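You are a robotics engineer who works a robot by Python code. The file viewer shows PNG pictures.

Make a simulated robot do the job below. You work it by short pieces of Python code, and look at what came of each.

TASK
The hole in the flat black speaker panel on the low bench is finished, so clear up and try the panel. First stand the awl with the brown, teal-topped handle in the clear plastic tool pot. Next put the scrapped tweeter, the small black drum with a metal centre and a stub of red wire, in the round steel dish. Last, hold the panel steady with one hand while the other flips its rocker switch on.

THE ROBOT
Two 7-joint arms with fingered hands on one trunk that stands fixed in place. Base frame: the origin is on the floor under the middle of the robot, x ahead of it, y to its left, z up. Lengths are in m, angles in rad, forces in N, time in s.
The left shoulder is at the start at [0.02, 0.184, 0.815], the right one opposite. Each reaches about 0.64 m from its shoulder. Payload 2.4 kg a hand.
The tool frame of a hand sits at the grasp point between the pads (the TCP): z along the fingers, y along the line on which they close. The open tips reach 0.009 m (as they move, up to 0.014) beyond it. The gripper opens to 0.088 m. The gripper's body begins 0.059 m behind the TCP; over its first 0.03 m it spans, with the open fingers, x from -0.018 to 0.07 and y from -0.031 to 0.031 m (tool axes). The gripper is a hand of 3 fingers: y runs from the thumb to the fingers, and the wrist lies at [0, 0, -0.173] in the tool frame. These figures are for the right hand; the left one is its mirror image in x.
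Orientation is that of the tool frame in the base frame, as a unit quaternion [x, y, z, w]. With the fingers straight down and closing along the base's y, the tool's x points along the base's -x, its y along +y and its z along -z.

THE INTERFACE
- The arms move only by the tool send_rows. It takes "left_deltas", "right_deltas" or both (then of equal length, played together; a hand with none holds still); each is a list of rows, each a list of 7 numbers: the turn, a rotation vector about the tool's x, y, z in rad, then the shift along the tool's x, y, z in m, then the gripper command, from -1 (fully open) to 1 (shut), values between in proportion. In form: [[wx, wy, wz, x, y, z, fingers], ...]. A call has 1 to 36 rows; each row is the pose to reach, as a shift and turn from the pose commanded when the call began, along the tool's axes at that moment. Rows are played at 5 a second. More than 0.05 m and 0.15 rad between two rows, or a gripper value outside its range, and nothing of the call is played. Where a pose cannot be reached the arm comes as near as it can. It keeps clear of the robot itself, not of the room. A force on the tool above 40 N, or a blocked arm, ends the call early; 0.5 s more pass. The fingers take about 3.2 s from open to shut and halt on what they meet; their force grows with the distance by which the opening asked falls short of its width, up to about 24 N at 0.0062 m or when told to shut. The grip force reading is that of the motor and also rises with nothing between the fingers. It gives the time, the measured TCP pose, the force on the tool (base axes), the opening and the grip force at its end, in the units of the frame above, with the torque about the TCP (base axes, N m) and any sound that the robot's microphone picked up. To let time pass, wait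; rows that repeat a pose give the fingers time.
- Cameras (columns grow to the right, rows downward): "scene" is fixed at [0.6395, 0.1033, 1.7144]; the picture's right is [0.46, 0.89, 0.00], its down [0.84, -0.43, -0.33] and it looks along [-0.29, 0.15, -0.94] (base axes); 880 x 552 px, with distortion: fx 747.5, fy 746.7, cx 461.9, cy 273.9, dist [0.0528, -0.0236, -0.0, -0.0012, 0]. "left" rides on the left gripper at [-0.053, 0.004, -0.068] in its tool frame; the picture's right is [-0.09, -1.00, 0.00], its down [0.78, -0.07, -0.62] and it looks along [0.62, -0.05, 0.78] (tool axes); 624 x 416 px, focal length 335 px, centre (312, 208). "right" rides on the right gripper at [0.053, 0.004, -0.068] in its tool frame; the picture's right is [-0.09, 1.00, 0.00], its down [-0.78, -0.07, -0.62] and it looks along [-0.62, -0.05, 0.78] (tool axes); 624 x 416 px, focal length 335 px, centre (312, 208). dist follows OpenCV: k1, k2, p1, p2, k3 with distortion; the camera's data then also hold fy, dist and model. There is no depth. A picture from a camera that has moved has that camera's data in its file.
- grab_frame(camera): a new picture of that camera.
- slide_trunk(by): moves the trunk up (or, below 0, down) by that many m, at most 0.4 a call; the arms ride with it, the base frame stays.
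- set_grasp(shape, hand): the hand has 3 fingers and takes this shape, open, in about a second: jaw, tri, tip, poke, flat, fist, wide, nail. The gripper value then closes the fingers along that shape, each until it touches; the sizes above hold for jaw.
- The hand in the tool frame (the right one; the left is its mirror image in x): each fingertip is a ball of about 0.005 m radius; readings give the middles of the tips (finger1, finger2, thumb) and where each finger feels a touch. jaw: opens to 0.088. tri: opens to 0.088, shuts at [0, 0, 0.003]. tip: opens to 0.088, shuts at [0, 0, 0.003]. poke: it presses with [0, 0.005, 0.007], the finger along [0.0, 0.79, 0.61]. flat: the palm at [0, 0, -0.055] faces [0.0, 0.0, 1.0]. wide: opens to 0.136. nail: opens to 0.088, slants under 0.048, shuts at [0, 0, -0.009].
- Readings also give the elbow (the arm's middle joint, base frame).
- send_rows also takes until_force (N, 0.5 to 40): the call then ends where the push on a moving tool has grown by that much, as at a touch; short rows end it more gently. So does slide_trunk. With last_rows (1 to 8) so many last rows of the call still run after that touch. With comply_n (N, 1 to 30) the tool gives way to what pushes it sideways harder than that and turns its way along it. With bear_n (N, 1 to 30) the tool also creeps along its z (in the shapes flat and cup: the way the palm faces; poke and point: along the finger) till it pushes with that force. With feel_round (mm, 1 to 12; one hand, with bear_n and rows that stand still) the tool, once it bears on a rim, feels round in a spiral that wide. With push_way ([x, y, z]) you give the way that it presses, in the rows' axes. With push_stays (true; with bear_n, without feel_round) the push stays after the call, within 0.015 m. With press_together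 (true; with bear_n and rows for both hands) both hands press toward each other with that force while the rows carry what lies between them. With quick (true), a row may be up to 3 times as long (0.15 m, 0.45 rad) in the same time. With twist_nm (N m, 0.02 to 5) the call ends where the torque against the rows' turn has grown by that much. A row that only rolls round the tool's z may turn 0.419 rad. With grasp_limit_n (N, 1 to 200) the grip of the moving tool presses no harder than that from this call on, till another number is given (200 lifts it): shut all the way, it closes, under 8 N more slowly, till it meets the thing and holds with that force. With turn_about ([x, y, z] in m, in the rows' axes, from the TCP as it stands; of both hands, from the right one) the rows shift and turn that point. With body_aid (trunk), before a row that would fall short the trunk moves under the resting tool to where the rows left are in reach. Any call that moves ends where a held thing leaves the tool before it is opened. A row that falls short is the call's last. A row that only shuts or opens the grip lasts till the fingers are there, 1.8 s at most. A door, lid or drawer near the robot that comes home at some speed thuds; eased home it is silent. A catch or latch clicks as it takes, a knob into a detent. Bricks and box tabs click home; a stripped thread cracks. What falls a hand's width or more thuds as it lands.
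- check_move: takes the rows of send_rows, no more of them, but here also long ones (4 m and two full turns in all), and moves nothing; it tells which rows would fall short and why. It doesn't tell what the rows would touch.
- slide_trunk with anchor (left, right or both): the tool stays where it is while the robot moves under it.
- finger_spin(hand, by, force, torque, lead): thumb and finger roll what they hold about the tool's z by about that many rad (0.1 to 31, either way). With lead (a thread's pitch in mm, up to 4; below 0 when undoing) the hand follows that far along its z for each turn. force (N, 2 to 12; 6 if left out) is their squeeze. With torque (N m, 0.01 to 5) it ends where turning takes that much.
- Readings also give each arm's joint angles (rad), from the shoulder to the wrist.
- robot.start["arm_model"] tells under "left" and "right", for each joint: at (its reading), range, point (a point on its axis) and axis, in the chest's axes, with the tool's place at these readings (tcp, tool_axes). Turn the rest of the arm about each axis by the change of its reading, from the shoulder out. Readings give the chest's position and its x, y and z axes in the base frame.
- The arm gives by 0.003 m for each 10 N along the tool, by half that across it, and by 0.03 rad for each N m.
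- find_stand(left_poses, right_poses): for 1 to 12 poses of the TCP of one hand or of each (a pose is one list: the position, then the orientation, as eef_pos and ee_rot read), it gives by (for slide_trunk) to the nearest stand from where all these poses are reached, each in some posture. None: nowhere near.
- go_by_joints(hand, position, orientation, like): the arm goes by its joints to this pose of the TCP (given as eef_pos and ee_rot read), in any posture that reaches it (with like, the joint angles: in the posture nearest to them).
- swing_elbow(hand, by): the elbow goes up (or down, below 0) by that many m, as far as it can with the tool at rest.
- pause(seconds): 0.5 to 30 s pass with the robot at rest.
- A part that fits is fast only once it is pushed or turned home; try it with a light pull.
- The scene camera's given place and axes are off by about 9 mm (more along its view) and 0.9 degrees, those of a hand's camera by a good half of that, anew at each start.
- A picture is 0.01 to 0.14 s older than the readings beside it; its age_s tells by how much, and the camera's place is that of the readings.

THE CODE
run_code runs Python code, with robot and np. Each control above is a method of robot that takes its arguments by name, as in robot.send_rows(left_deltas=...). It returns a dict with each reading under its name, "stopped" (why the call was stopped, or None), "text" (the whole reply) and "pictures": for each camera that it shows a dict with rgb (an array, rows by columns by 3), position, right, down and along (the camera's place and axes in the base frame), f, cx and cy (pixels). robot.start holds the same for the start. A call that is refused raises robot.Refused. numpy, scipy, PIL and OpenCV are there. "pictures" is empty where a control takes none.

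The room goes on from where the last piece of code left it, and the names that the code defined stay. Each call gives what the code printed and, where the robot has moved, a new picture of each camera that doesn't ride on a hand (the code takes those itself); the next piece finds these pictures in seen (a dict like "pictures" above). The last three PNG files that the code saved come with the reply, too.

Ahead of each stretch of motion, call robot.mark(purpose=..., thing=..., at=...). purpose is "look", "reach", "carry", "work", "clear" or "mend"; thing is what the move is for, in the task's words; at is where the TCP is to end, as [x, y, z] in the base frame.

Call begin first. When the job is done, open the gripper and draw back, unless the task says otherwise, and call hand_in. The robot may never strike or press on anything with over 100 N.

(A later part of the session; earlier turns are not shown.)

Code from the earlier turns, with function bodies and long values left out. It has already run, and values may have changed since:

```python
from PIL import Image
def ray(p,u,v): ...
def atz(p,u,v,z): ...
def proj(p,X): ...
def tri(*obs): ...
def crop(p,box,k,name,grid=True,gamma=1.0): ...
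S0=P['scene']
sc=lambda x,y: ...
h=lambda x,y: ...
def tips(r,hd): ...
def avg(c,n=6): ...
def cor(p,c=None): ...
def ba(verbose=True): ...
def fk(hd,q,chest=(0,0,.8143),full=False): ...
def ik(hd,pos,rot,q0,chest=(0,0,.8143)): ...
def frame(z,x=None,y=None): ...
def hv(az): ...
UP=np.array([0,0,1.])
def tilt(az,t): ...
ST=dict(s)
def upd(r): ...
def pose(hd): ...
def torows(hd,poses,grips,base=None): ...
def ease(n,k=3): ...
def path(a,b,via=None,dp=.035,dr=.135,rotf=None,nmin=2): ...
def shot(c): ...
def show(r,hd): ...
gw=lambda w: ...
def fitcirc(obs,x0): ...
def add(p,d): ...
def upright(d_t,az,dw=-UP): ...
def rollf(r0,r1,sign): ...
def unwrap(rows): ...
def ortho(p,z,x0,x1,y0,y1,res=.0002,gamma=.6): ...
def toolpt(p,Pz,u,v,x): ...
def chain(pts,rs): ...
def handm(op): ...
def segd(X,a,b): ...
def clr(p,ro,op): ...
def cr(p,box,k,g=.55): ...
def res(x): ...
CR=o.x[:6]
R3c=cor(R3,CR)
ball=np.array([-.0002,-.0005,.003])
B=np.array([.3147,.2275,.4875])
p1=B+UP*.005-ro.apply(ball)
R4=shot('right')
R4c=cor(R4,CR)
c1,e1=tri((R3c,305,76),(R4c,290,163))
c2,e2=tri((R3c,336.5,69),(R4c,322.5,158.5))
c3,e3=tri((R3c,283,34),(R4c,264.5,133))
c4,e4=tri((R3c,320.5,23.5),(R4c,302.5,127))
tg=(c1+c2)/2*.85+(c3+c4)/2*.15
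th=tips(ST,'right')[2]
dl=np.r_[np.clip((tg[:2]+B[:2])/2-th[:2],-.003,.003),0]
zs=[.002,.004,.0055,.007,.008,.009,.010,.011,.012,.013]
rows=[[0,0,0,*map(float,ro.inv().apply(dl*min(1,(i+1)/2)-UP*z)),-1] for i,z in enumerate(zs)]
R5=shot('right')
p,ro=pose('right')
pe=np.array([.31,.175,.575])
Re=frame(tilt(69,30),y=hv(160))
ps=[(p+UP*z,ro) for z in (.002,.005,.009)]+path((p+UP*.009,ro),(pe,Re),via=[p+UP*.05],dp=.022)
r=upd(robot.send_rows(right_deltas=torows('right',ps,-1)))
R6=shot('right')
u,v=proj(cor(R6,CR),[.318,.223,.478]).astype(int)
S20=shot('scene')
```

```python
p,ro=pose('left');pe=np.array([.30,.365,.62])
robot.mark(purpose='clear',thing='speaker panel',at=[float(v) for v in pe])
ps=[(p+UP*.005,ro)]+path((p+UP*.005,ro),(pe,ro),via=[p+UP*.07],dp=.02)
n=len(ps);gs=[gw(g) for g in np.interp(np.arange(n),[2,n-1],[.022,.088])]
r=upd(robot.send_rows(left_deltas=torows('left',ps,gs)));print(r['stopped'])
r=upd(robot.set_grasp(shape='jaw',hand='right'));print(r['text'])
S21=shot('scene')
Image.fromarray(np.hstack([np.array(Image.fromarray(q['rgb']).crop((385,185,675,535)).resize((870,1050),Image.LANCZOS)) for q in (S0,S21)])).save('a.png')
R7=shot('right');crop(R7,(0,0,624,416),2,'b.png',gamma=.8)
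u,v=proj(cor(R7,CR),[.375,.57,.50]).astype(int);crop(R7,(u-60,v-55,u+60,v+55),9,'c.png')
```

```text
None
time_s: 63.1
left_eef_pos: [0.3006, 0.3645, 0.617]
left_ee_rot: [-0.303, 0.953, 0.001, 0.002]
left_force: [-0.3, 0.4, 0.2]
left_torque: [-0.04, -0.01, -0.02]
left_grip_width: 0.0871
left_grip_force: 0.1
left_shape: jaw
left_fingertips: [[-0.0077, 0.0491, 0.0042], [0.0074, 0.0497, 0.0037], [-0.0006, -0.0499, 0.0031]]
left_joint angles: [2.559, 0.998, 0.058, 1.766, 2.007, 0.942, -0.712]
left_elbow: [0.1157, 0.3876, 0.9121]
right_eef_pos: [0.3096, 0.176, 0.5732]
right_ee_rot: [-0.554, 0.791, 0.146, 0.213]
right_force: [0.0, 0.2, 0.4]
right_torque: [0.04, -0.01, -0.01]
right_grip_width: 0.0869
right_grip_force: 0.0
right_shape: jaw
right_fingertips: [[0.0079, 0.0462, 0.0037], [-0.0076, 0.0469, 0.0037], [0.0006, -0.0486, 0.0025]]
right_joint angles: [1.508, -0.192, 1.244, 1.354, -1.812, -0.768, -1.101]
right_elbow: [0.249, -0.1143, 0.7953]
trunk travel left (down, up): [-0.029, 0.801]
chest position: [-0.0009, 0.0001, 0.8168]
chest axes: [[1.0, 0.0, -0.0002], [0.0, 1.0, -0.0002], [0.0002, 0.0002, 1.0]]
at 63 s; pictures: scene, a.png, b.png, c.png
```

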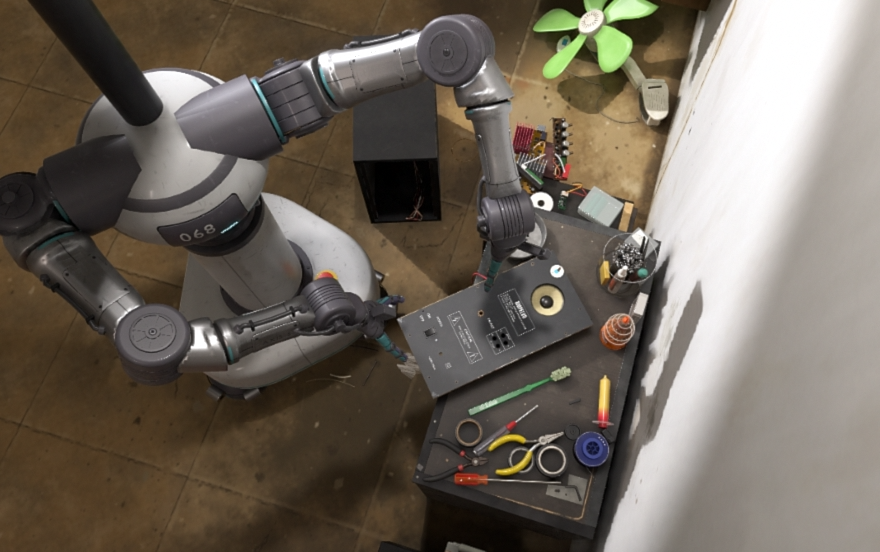

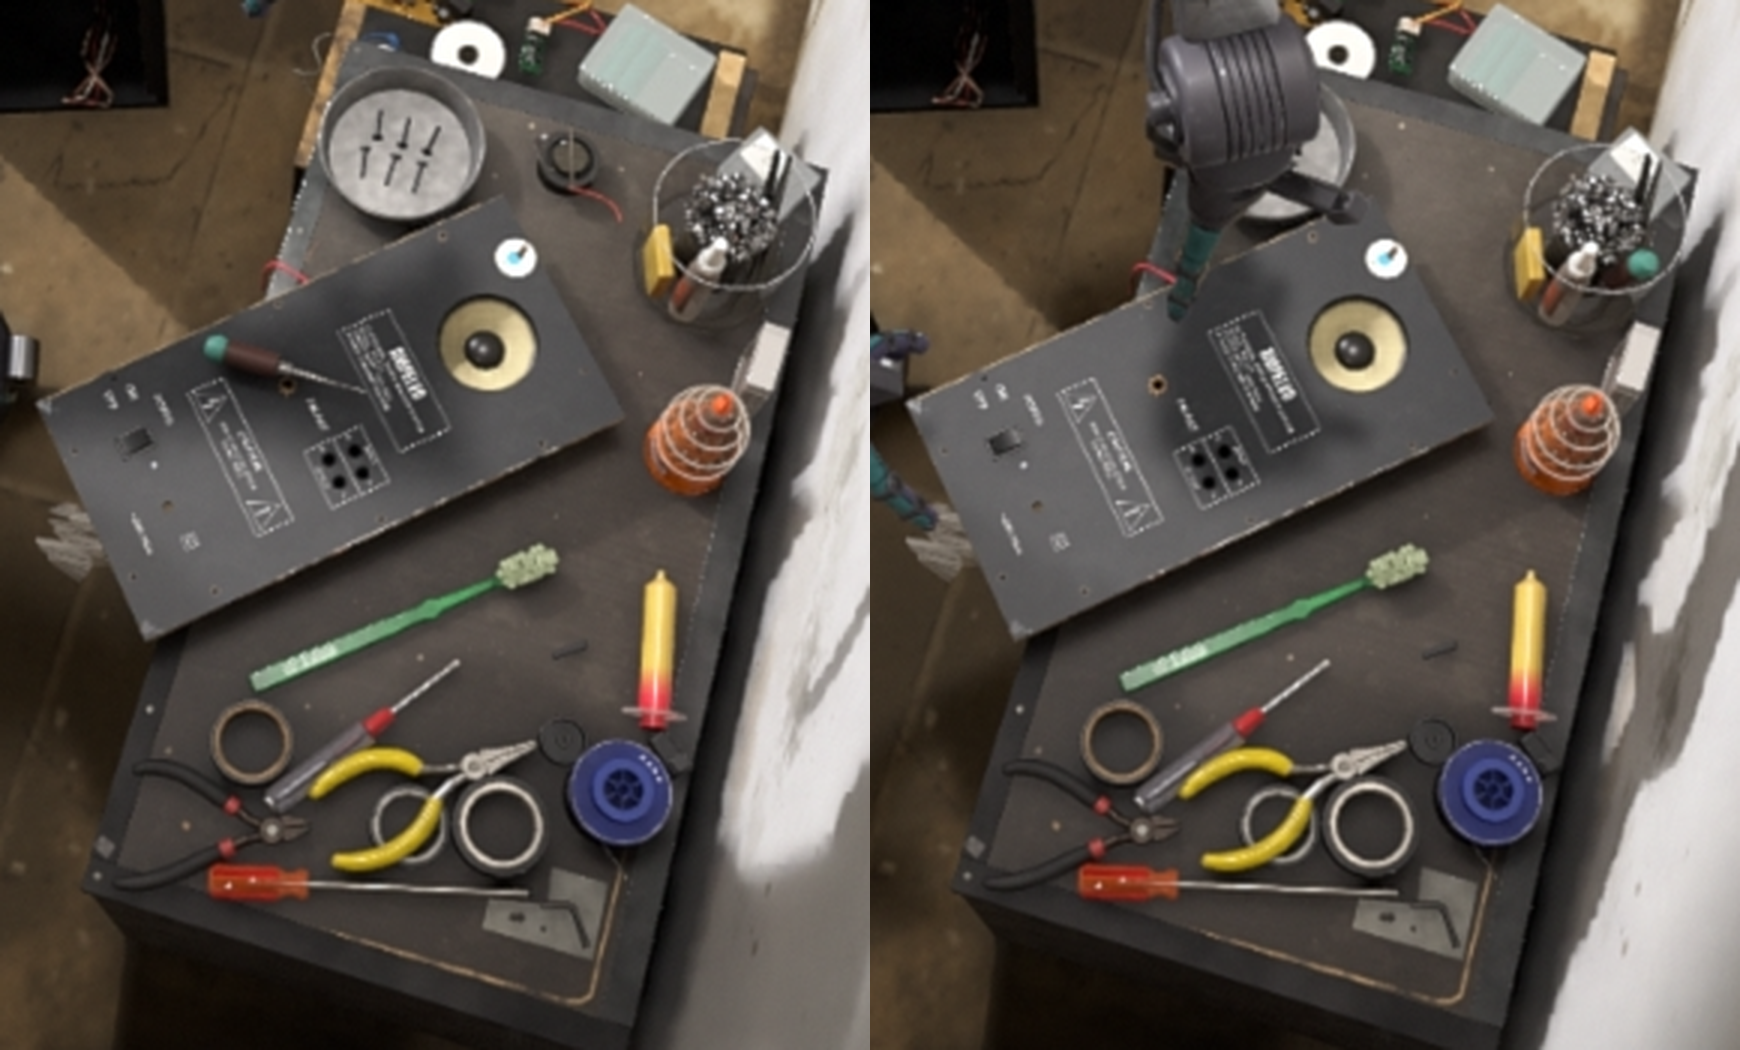

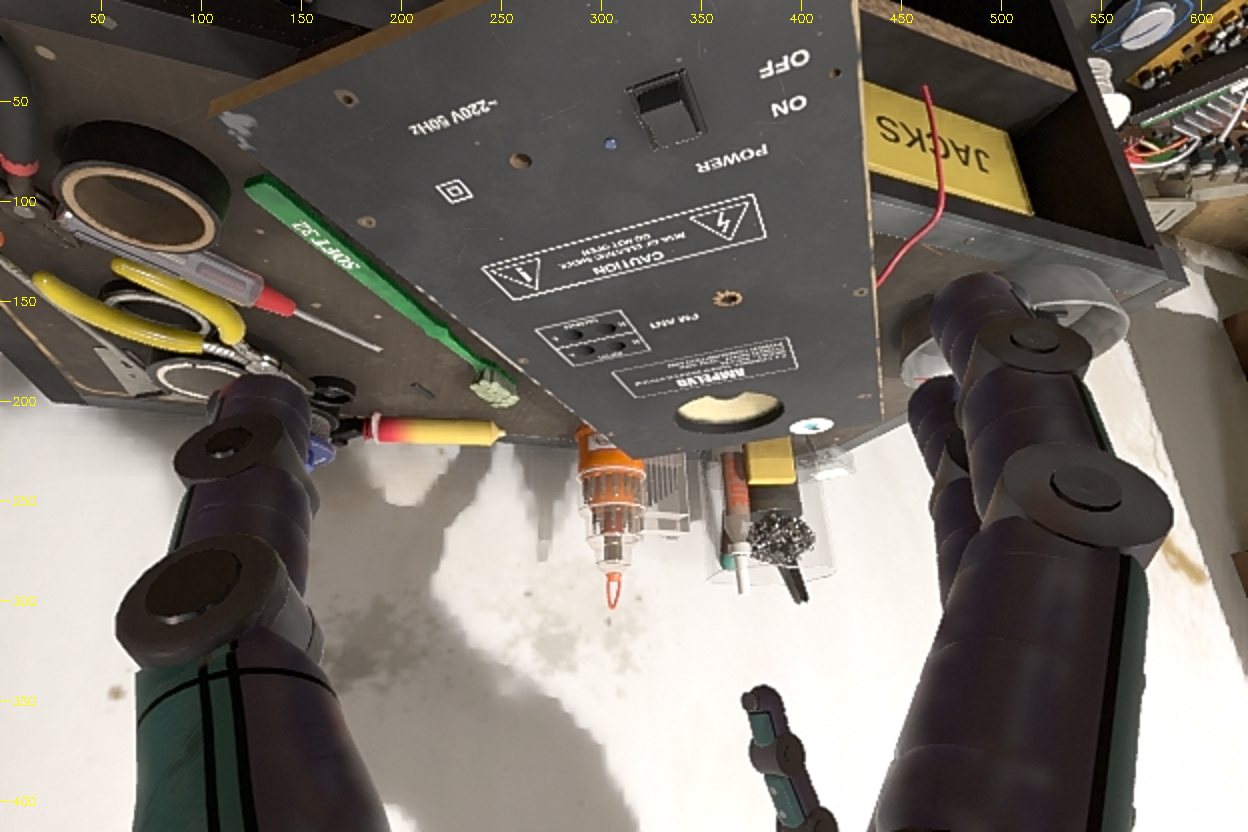

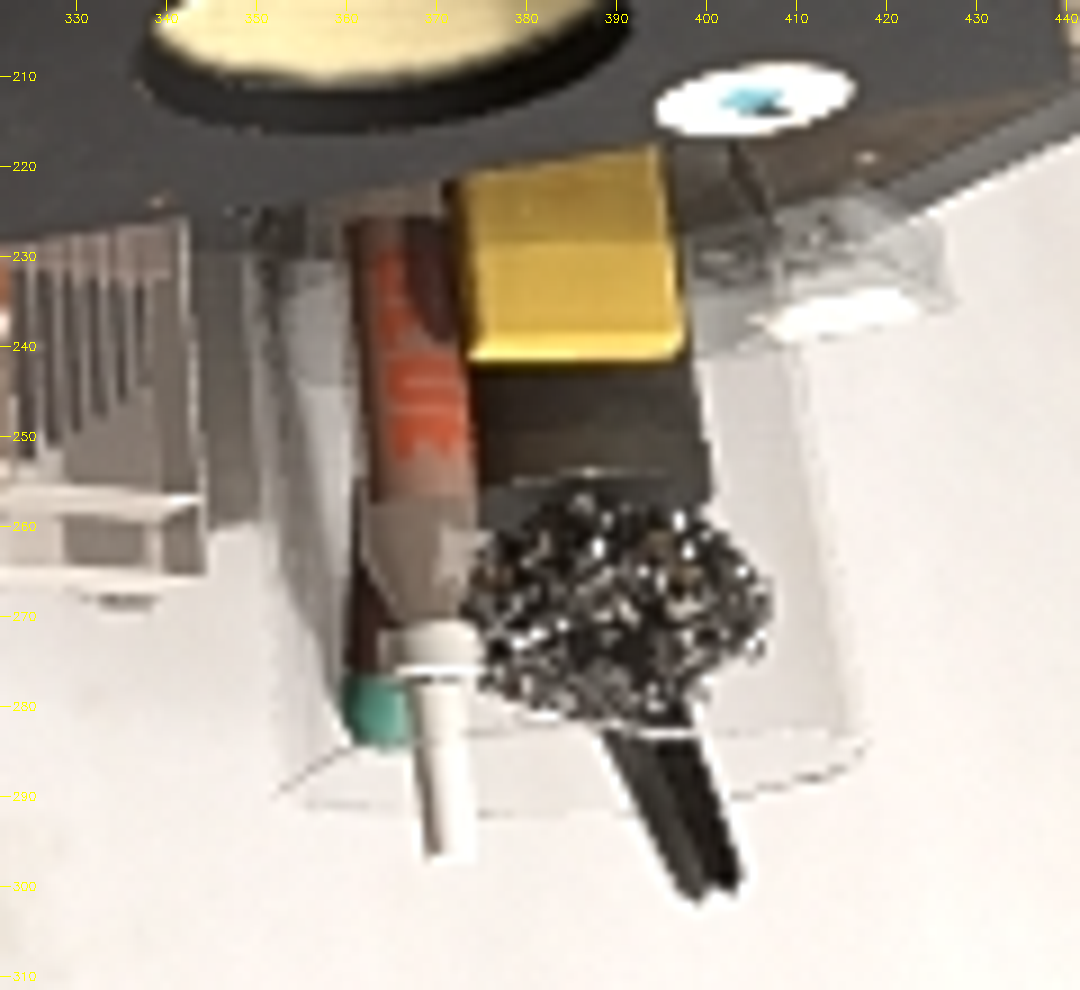

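Request:
hand_in()

```text
Handed in.
```

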